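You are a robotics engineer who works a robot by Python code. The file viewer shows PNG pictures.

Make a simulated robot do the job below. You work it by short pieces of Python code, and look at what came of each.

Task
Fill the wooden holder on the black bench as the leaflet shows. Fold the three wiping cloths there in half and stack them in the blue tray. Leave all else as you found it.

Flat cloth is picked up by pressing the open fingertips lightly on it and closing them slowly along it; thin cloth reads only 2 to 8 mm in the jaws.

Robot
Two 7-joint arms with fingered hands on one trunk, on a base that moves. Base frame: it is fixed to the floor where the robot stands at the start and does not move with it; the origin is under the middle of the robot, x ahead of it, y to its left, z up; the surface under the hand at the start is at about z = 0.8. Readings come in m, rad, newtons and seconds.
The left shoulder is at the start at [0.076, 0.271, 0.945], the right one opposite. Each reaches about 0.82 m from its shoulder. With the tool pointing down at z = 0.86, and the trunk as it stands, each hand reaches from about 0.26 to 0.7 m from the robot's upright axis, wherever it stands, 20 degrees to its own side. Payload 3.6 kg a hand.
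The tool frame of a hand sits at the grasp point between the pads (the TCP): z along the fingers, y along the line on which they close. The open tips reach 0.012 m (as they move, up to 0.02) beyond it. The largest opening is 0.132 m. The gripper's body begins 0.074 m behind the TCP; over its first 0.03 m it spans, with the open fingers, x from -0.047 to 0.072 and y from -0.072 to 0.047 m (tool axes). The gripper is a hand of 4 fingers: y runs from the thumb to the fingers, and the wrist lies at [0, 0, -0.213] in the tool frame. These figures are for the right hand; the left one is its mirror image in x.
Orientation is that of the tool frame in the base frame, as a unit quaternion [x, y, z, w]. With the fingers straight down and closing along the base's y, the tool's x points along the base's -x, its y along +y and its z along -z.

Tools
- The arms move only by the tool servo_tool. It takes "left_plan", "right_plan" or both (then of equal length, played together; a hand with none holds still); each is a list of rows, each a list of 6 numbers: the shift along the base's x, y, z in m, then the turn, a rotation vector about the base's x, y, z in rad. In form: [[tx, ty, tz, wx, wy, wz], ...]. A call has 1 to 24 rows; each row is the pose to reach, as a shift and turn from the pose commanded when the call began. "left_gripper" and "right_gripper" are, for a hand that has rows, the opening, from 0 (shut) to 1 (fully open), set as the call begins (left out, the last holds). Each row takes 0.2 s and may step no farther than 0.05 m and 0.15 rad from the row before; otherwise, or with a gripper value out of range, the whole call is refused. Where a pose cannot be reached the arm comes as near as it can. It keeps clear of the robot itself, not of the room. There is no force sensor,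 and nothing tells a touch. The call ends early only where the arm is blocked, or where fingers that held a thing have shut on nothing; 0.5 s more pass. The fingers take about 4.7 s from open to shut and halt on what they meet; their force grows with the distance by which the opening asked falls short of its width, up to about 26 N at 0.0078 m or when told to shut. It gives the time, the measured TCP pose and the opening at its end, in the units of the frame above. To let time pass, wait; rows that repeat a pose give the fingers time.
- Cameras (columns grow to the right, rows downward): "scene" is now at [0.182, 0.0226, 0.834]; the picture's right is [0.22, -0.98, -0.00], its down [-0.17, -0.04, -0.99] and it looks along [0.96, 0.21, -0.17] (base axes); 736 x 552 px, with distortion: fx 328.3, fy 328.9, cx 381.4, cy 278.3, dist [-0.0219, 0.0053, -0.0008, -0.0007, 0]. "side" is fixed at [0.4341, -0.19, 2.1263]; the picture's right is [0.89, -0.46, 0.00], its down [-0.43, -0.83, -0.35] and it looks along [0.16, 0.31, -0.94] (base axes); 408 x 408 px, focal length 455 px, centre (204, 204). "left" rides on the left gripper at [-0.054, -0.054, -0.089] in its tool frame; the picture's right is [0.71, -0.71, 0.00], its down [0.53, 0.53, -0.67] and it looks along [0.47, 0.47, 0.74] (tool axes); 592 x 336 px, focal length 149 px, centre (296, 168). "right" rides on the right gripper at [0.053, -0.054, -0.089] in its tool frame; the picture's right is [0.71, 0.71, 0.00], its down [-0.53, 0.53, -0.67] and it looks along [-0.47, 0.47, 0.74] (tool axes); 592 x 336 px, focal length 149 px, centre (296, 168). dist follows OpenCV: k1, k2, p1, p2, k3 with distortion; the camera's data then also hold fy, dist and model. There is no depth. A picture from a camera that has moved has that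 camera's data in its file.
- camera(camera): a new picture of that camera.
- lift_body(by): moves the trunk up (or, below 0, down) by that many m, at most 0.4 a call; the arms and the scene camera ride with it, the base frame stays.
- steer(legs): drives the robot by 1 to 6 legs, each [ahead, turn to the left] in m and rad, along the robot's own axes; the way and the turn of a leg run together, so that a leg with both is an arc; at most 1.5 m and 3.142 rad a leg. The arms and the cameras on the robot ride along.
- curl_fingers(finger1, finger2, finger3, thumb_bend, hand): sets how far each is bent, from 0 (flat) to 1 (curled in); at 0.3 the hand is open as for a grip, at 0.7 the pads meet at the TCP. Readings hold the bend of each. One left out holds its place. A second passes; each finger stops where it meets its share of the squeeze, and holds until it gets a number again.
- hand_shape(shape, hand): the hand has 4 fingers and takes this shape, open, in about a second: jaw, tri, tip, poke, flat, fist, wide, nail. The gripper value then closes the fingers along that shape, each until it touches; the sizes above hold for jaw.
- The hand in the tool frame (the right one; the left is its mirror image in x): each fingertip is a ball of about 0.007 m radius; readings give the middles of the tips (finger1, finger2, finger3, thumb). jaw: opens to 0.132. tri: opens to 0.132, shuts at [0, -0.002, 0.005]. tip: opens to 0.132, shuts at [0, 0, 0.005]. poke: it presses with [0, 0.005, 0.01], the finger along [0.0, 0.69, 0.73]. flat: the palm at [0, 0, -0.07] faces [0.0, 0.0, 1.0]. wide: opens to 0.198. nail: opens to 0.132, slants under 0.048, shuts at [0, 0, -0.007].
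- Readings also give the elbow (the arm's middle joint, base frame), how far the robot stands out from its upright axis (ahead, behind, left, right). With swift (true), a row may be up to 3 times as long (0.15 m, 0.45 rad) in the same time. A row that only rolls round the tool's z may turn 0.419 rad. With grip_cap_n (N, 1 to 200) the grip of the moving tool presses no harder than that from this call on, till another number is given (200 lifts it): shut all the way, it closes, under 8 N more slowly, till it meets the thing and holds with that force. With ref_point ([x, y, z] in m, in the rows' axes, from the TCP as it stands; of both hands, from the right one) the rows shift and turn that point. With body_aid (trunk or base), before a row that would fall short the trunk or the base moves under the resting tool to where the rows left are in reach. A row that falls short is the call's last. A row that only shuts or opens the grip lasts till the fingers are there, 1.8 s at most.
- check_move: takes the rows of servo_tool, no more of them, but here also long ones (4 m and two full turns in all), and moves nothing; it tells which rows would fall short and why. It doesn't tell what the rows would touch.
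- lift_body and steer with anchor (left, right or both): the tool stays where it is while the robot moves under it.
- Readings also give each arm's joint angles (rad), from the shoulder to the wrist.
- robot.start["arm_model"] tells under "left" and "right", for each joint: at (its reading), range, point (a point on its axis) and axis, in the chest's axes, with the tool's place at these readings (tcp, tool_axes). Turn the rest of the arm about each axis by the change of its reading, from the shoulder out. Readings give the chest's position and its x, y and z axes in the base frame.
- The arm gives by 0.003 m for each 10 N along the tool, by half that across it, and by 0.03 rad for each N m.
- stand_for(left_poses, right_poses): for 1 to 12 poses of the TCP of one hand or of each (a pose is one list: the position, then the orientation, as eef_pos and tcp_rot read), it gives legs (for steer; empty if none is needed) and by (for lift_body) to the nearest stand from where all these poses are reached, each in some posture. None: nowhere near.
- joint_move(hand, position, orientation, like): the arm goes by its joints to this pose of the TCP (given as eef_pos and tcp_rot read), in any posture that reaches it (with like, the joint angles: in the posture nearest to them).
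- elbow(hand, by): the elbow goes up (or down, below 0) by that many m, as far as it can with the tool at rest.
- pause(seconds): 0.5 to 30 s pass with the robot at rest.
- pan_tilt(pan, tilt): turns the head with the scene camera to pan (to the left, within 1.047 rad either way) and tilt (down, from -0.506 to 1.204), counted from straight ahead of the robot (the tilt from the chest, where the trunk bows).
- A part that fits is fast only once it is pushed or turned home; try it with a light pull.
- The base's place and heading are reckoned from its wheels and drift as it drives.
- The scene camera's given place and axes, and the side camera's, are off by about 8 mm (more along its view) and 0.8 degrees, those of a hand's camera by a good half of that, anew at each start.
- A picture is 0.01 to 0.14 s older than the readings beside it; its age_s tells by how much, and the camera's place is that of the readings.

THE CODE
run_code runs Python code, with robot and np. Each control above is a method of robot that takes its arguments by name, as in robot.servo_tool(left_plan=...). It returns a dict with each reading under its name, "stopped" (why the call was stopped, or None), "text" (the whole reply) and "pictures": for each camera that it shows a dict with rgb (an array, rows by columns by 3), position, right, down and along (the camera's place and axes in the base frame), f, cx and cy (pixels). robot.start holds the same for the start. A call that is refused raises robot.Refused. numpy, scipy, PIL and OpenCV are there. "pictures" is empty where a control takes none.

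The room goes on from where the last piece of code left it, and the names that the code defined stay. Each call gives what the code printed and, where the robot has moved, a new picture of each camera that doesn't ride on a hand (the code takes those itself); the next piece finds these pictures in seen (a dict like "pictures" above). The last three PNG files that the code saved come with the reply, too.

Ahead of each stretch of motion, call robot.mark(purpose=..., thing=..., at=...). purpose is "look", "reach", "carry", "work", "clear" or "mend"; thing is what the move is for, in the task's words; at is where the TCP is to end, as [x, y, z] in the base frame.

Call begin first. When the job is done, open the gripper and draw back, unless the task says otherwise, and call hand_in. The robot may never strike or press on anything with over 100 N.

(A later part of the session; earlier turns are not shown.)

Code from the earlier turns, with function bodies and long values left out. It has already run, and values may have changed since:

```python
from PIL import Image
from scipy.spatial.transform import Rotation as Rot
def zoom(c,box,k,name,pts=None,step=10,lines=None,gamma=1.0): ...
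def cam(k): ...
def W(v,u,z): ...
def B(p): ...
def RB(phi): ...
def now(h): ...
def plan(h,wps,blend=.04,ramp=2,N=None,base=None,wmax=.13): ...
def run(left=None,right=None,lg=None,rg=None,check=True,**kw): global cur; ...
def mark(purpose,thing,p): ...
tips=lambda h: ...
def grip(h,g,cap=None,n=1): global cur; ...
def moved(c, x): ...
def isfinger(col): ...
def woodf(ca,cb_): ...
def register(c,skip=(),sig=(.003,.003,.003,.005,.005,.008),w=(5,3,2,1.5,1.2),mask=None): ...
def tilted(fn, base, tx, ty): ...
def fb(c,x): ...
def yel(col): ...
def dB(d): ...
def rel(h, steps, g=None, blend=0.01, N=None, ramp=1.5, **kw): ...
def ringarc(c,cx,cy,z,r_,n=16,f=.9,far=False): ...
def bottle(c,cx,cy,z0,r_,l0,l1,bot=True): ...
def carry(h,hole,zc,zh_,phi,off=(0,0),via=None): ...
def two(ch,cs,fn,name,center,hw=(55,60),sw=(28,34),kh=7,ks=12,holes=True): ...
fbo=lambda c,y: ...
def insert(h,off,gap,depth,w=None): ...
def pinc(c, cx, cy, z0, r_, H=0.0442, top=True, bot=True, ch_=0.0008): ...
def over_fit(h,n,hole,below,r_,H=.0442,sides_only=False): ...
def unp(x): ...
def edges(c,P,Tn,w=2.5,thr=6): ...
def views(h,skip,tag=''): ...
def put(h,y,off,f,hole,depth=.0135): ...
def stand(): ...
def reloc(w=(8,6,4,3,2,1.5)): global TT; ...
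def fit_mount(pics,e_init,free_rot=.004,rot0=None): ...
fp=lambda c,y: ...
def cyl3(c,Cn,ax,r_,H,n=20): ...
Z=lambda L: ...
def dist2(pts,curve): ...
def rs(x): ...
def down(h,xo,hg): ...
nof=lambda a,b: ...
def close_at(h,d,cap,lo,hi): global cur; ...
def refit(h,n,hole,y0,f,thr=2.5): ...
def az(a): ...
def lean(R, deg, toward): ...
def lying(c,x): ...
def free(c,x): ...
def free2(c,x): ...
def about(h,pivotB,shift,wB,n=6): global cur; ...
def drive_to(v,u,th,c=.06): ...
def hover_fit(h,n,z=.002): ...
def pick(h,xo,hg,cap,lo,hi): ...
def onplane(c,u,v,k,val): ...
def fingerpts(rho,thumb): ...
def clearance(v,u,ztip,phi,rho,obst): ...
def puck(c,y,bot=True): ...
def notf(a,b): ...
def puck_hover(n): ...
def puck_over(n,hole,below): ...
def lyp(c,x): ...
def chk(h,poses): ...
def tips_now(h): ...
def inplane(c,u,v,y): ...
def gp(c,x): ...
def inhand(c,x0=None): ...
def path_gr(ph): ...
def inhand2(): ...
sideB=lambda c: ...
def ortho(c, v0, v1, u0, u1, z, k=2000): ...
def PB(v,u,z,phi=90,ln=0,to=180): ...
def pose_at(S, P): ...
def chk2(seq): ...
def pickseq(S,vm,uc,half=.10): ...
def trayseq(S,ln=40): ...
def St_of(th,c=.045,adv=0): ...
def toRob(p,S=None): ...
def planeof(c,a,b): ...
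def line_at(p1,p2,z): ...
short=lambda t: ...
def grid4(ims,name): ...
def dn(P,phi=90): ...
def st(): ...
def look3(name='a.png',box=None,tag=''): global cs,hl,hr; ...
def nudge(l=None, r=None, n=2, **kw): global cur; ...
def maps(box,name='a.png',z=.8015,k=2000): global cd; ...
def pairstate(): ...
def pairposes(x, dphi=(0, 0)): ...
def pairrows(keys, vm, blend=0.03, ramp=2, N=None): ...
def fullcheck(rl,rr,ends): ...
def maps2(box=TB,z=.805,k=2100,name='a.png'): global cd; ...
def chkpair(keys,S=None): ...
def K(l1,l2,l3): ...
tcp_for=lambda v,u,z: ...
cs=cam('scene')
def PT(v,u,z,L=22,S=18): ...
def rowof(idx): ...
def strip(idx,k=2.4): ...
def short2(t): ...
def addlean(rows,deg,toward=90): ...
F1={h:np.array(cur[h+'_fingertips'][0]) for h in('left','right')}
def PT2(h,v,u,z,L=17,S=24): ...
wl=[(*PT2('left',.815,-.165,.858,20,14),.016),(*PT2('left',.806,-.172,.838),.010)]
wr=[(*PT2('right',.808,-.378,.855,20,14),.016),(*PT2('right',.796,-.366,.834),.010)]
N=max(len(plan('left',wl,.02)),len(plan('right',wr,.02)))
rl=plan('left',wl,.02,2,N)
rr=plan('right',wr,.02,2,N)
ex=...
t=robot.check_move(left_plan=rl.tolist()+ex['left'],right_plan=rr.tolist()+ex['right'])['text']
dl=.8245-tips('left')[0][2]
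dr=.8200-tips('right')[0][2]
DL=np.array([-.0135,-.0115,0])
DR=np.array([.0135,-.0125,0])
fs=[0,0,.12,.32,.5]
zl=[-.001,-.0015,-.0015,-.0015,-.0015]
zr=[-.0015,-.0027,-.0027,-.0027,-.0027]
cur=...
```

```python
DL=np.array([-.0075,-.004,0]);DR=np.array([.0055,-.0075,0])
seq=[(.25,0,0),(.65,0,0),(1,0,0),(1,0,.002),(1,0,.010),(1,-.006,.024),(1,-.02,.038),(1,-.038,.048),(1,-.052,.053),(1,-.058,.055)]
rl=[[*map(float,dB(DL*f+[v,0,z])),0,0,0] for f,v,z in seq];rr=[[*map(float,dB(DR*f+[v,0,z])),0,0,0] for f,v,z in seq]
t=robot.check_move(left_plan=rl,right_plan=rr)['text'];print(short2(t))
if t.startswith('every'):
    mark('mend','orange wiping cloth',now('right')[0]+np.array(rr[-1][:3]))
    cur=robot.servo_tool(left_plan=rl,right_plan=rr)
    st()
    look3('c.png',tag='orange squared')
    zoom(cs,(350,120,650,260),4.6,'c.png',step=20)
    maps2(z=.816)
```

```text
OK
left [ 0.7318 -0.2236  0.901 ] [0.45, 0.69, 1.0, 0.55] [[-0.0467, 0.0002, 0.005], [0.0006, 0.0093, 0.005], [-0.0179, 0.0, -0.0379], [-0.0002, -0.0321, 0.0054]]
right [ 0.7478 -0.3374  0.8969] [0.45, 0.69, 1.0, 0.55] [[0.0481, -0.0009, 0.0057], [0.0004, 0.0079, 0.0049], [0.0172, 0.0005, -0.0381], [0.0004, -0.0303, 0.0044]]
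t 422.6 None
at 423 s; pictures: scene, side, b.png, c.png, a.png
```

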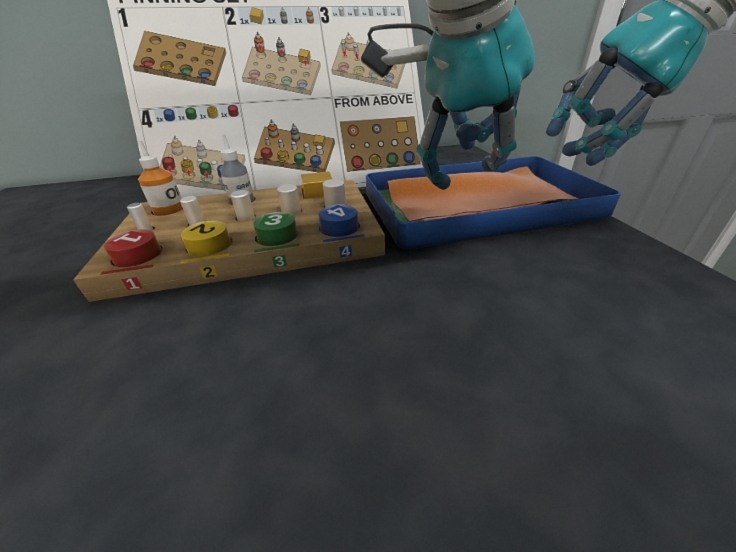

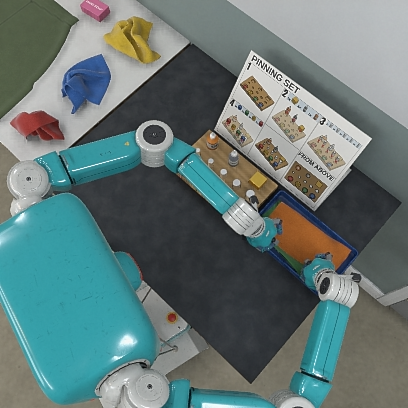

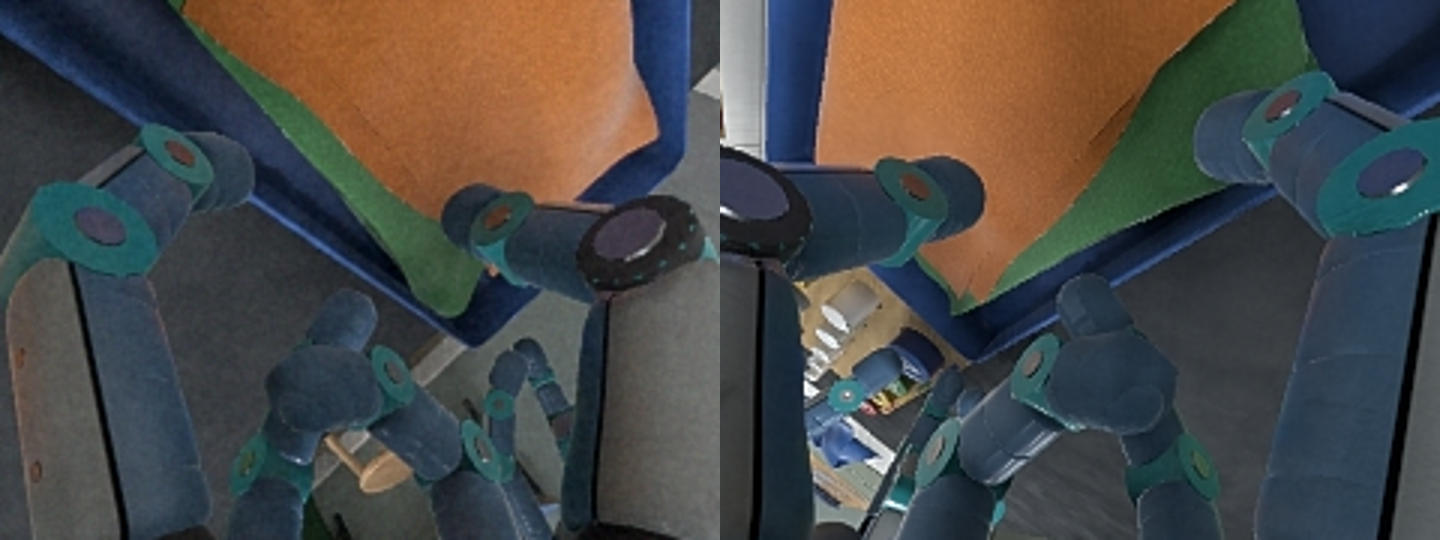

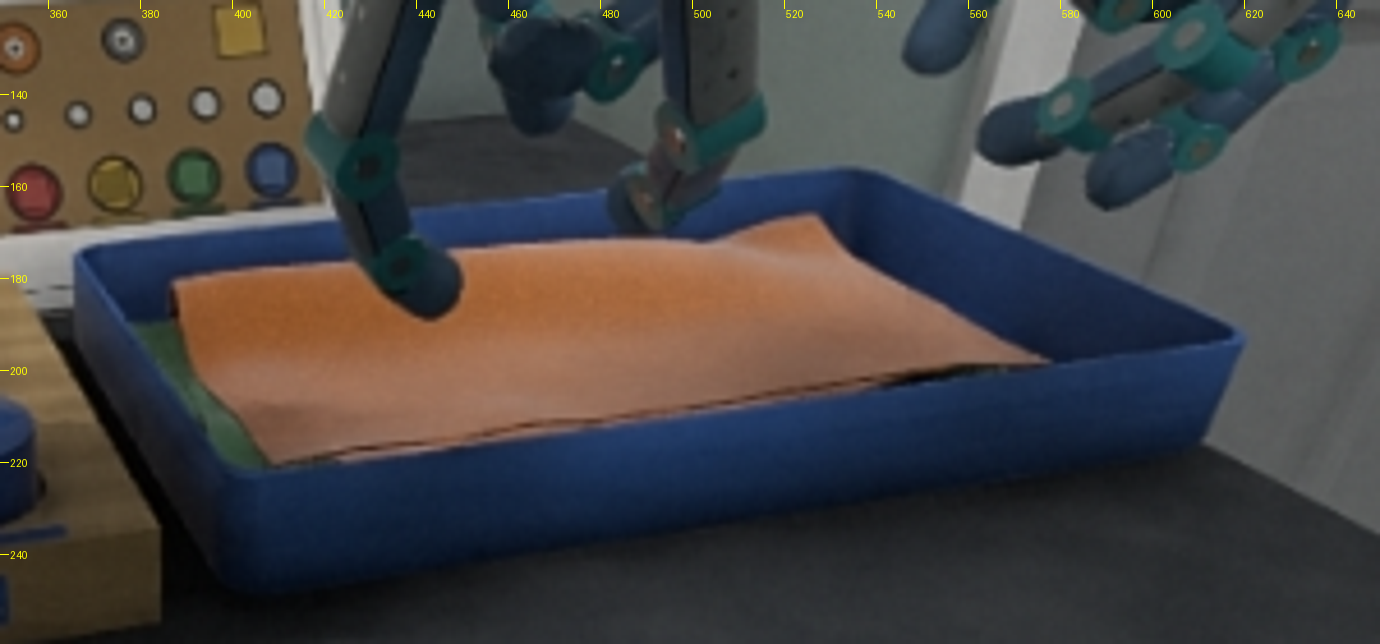

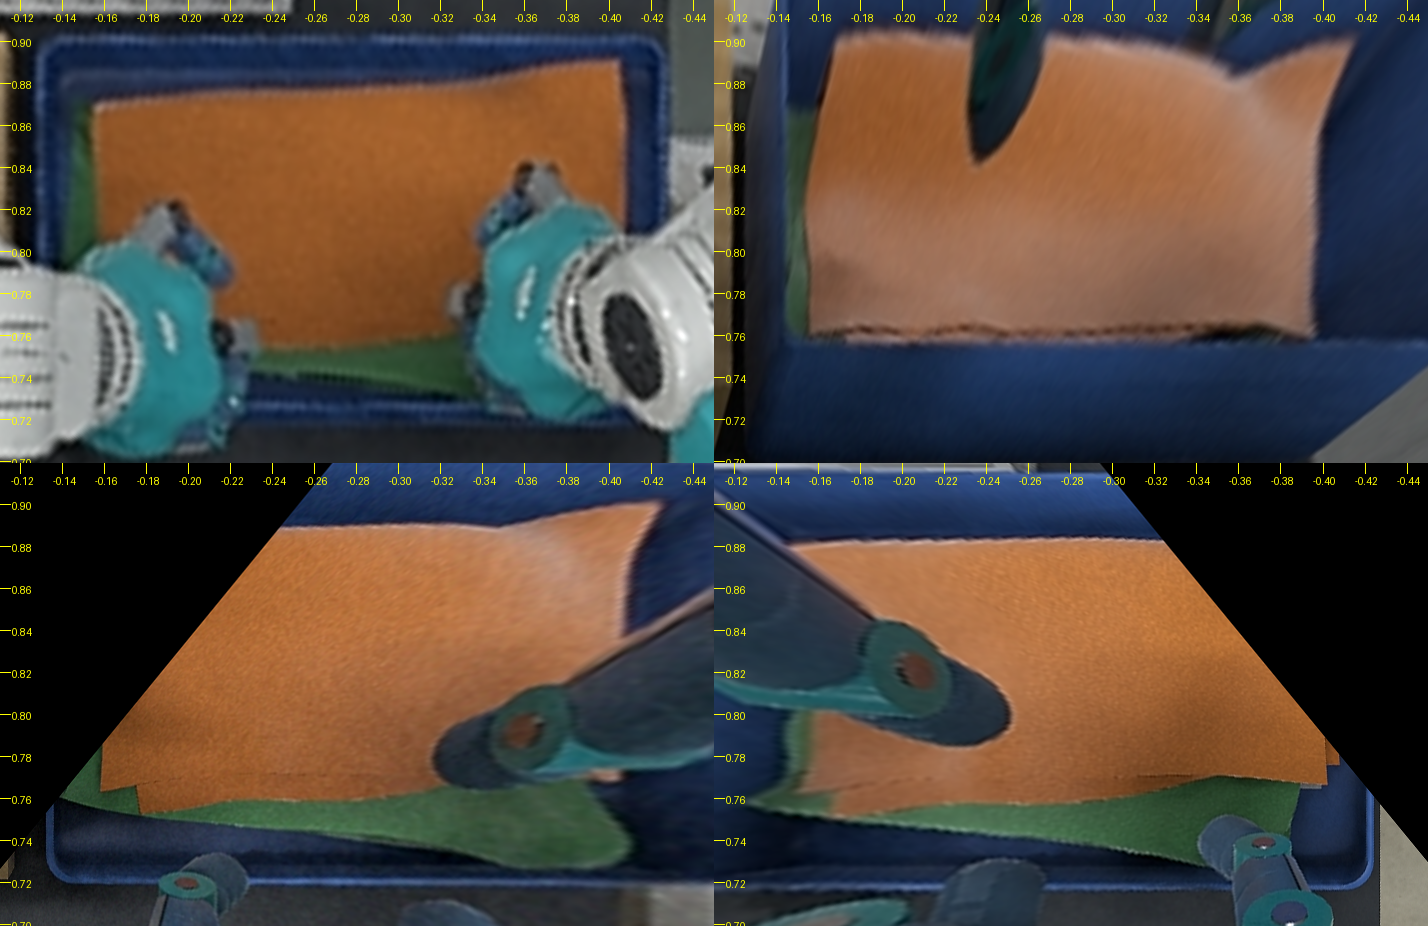

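```python
wl=[(W(.675,-.11,.955),lean(lean(RB(90),12,180),14,90),.025),(W(.605,.11,.985),lean(RB(90),5,180),.03)]
wr=[(W(.665,-.35,.95),lean(lean(RB(90),12,180),14,-90),.025),(W(.55,-.33,.985),lean(RB(90),5,180),.03)]
N=max(len(plan('left',wl,.05)),len(plan('right',wr,.05)),18);rl=plan('left',wl,.05,2,N);rr=plan('right',wr,.05,2,N)
t=robot.check_move(left_plan=rl.tolist(),right_plan=rr.tolist())['text'];print(N,short2(t))
if t.startswith('every'):
    mark('clear','wiping cloths in the blue tray',wr[-1][0])
    run(rl,rr,1.,1.)
    st();print({k:v for k,v in cur.items() if 'open' in k or 'grip' in k})
    cs=cam('scene');cd=cam('side')
    zoom(cs,(60,0,640,320),2.4,'c.png',step=0)
    a=ortho(sideB(cd),.69,.95,-.45,.20,.82,2200);a.save('a.png')
```

```text
18 OK
left [0.6053 0.111  0.985 ] [0.3, 0.3, 0.3, 0.31] [[-0.0717, -0.0003, 0.0053], [0.0002, 0.0731, 0.005], [0.0736, 0.0004, 0.0048], [0.0002, -0.0735, 0.0051]]
right [ 0.5499 -0.33    0.9849] [0.3, 0.3, 0.3, 0.3] [[0.0736, 0.0004, 0.0049], [0.0002, 0.0729, 0.0055], [-0.0729, -0.0005, 0.0054], [-0.0001, -0.0725, 0.005]]
t 426.7 None
{}
at 427 s; pictures: scene, side, c.png, a.png
```

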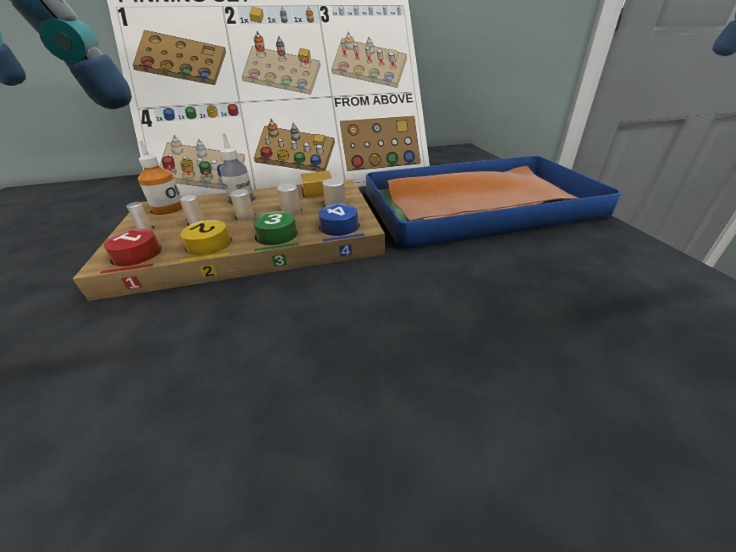

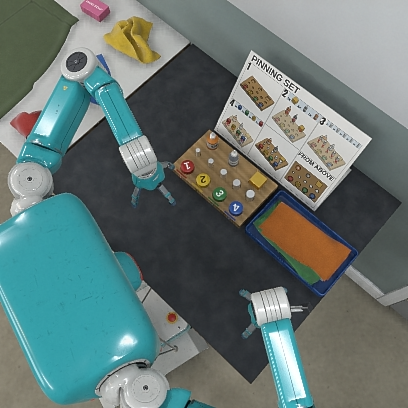

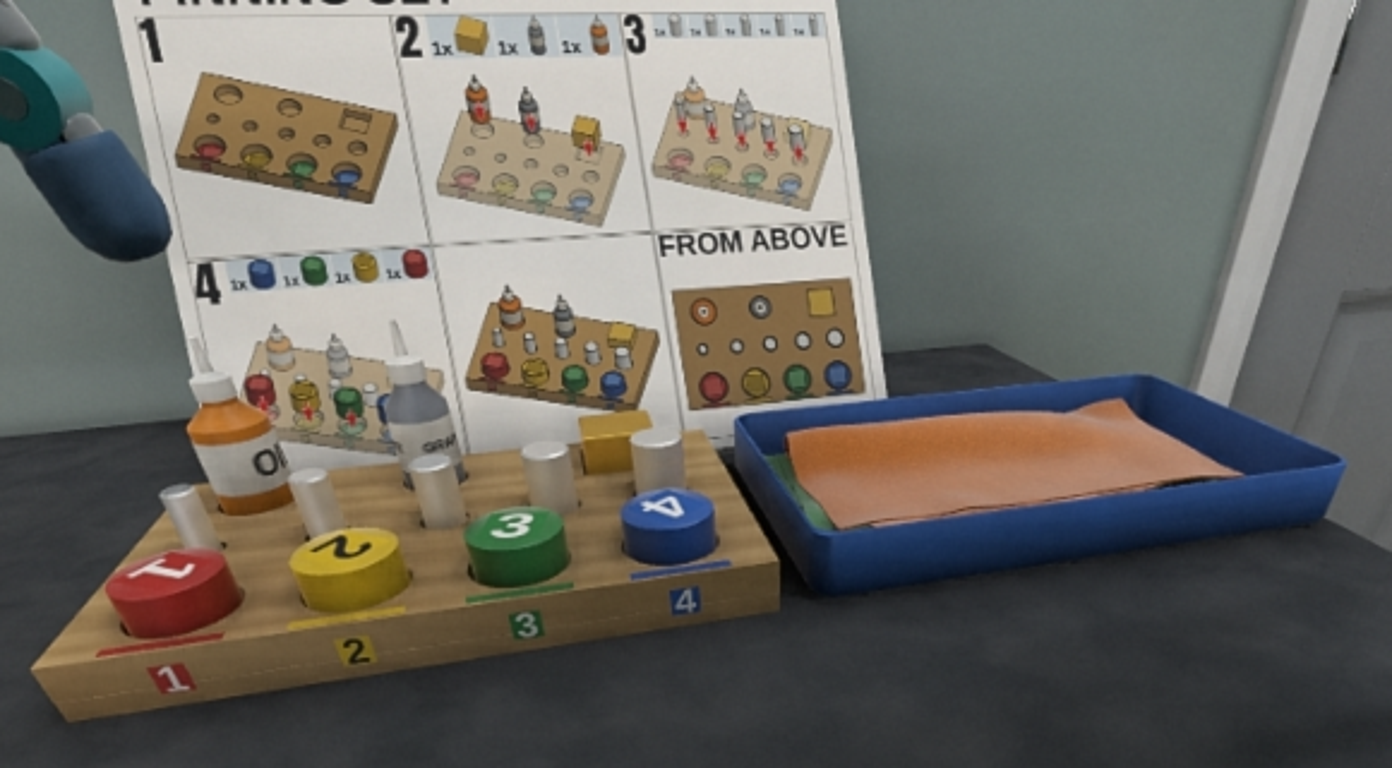

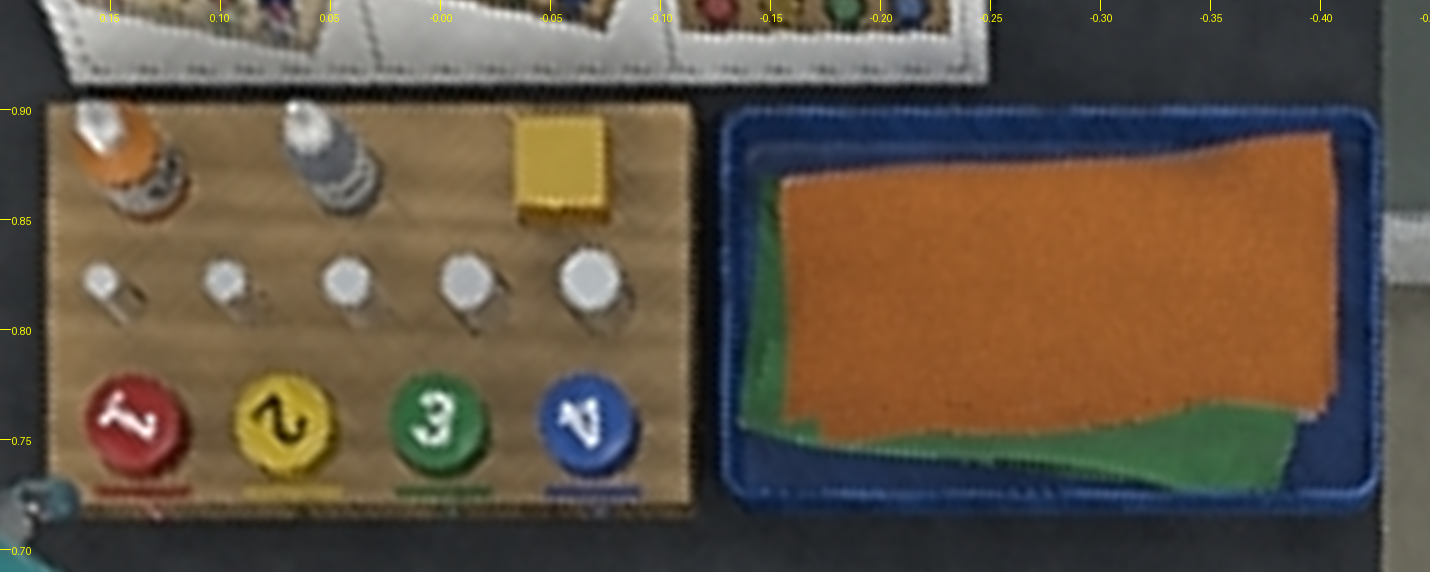

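```python
s0=robot.start['pictures']['side']['rgb'];s1=cd['rgb']
bl=(s0.astype(float)*.5+s1.astype(float)*.5).astype(np.uint8)
im=Image.fromarray(np.concatenate([s0,s1,bl],1)).resize((408*3*3//2,408*3//2),Image.BICUBIC);im.save('a.png')
```

```text
at 427 s; pictures: a.png
```

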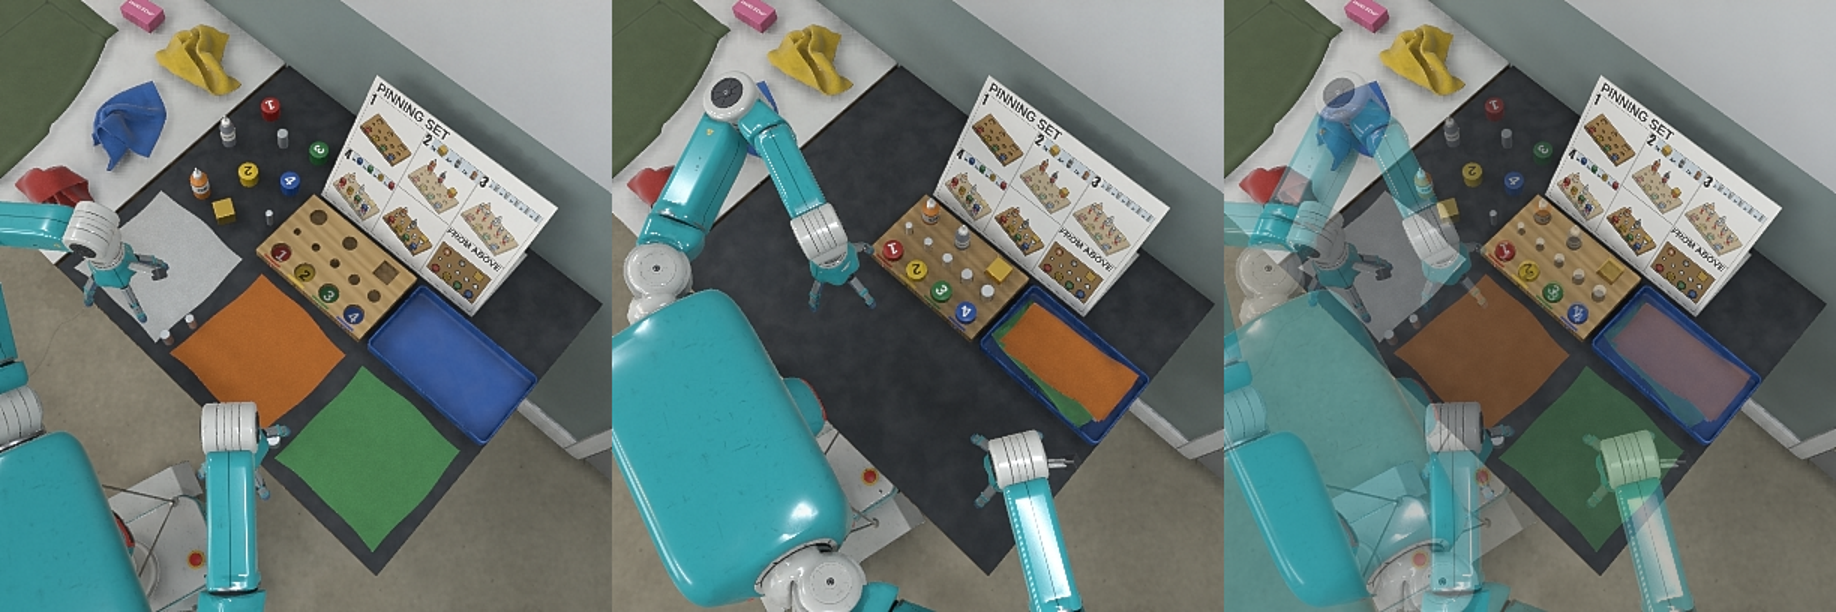

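Request:
hand_in()

```text
Handed in.
```

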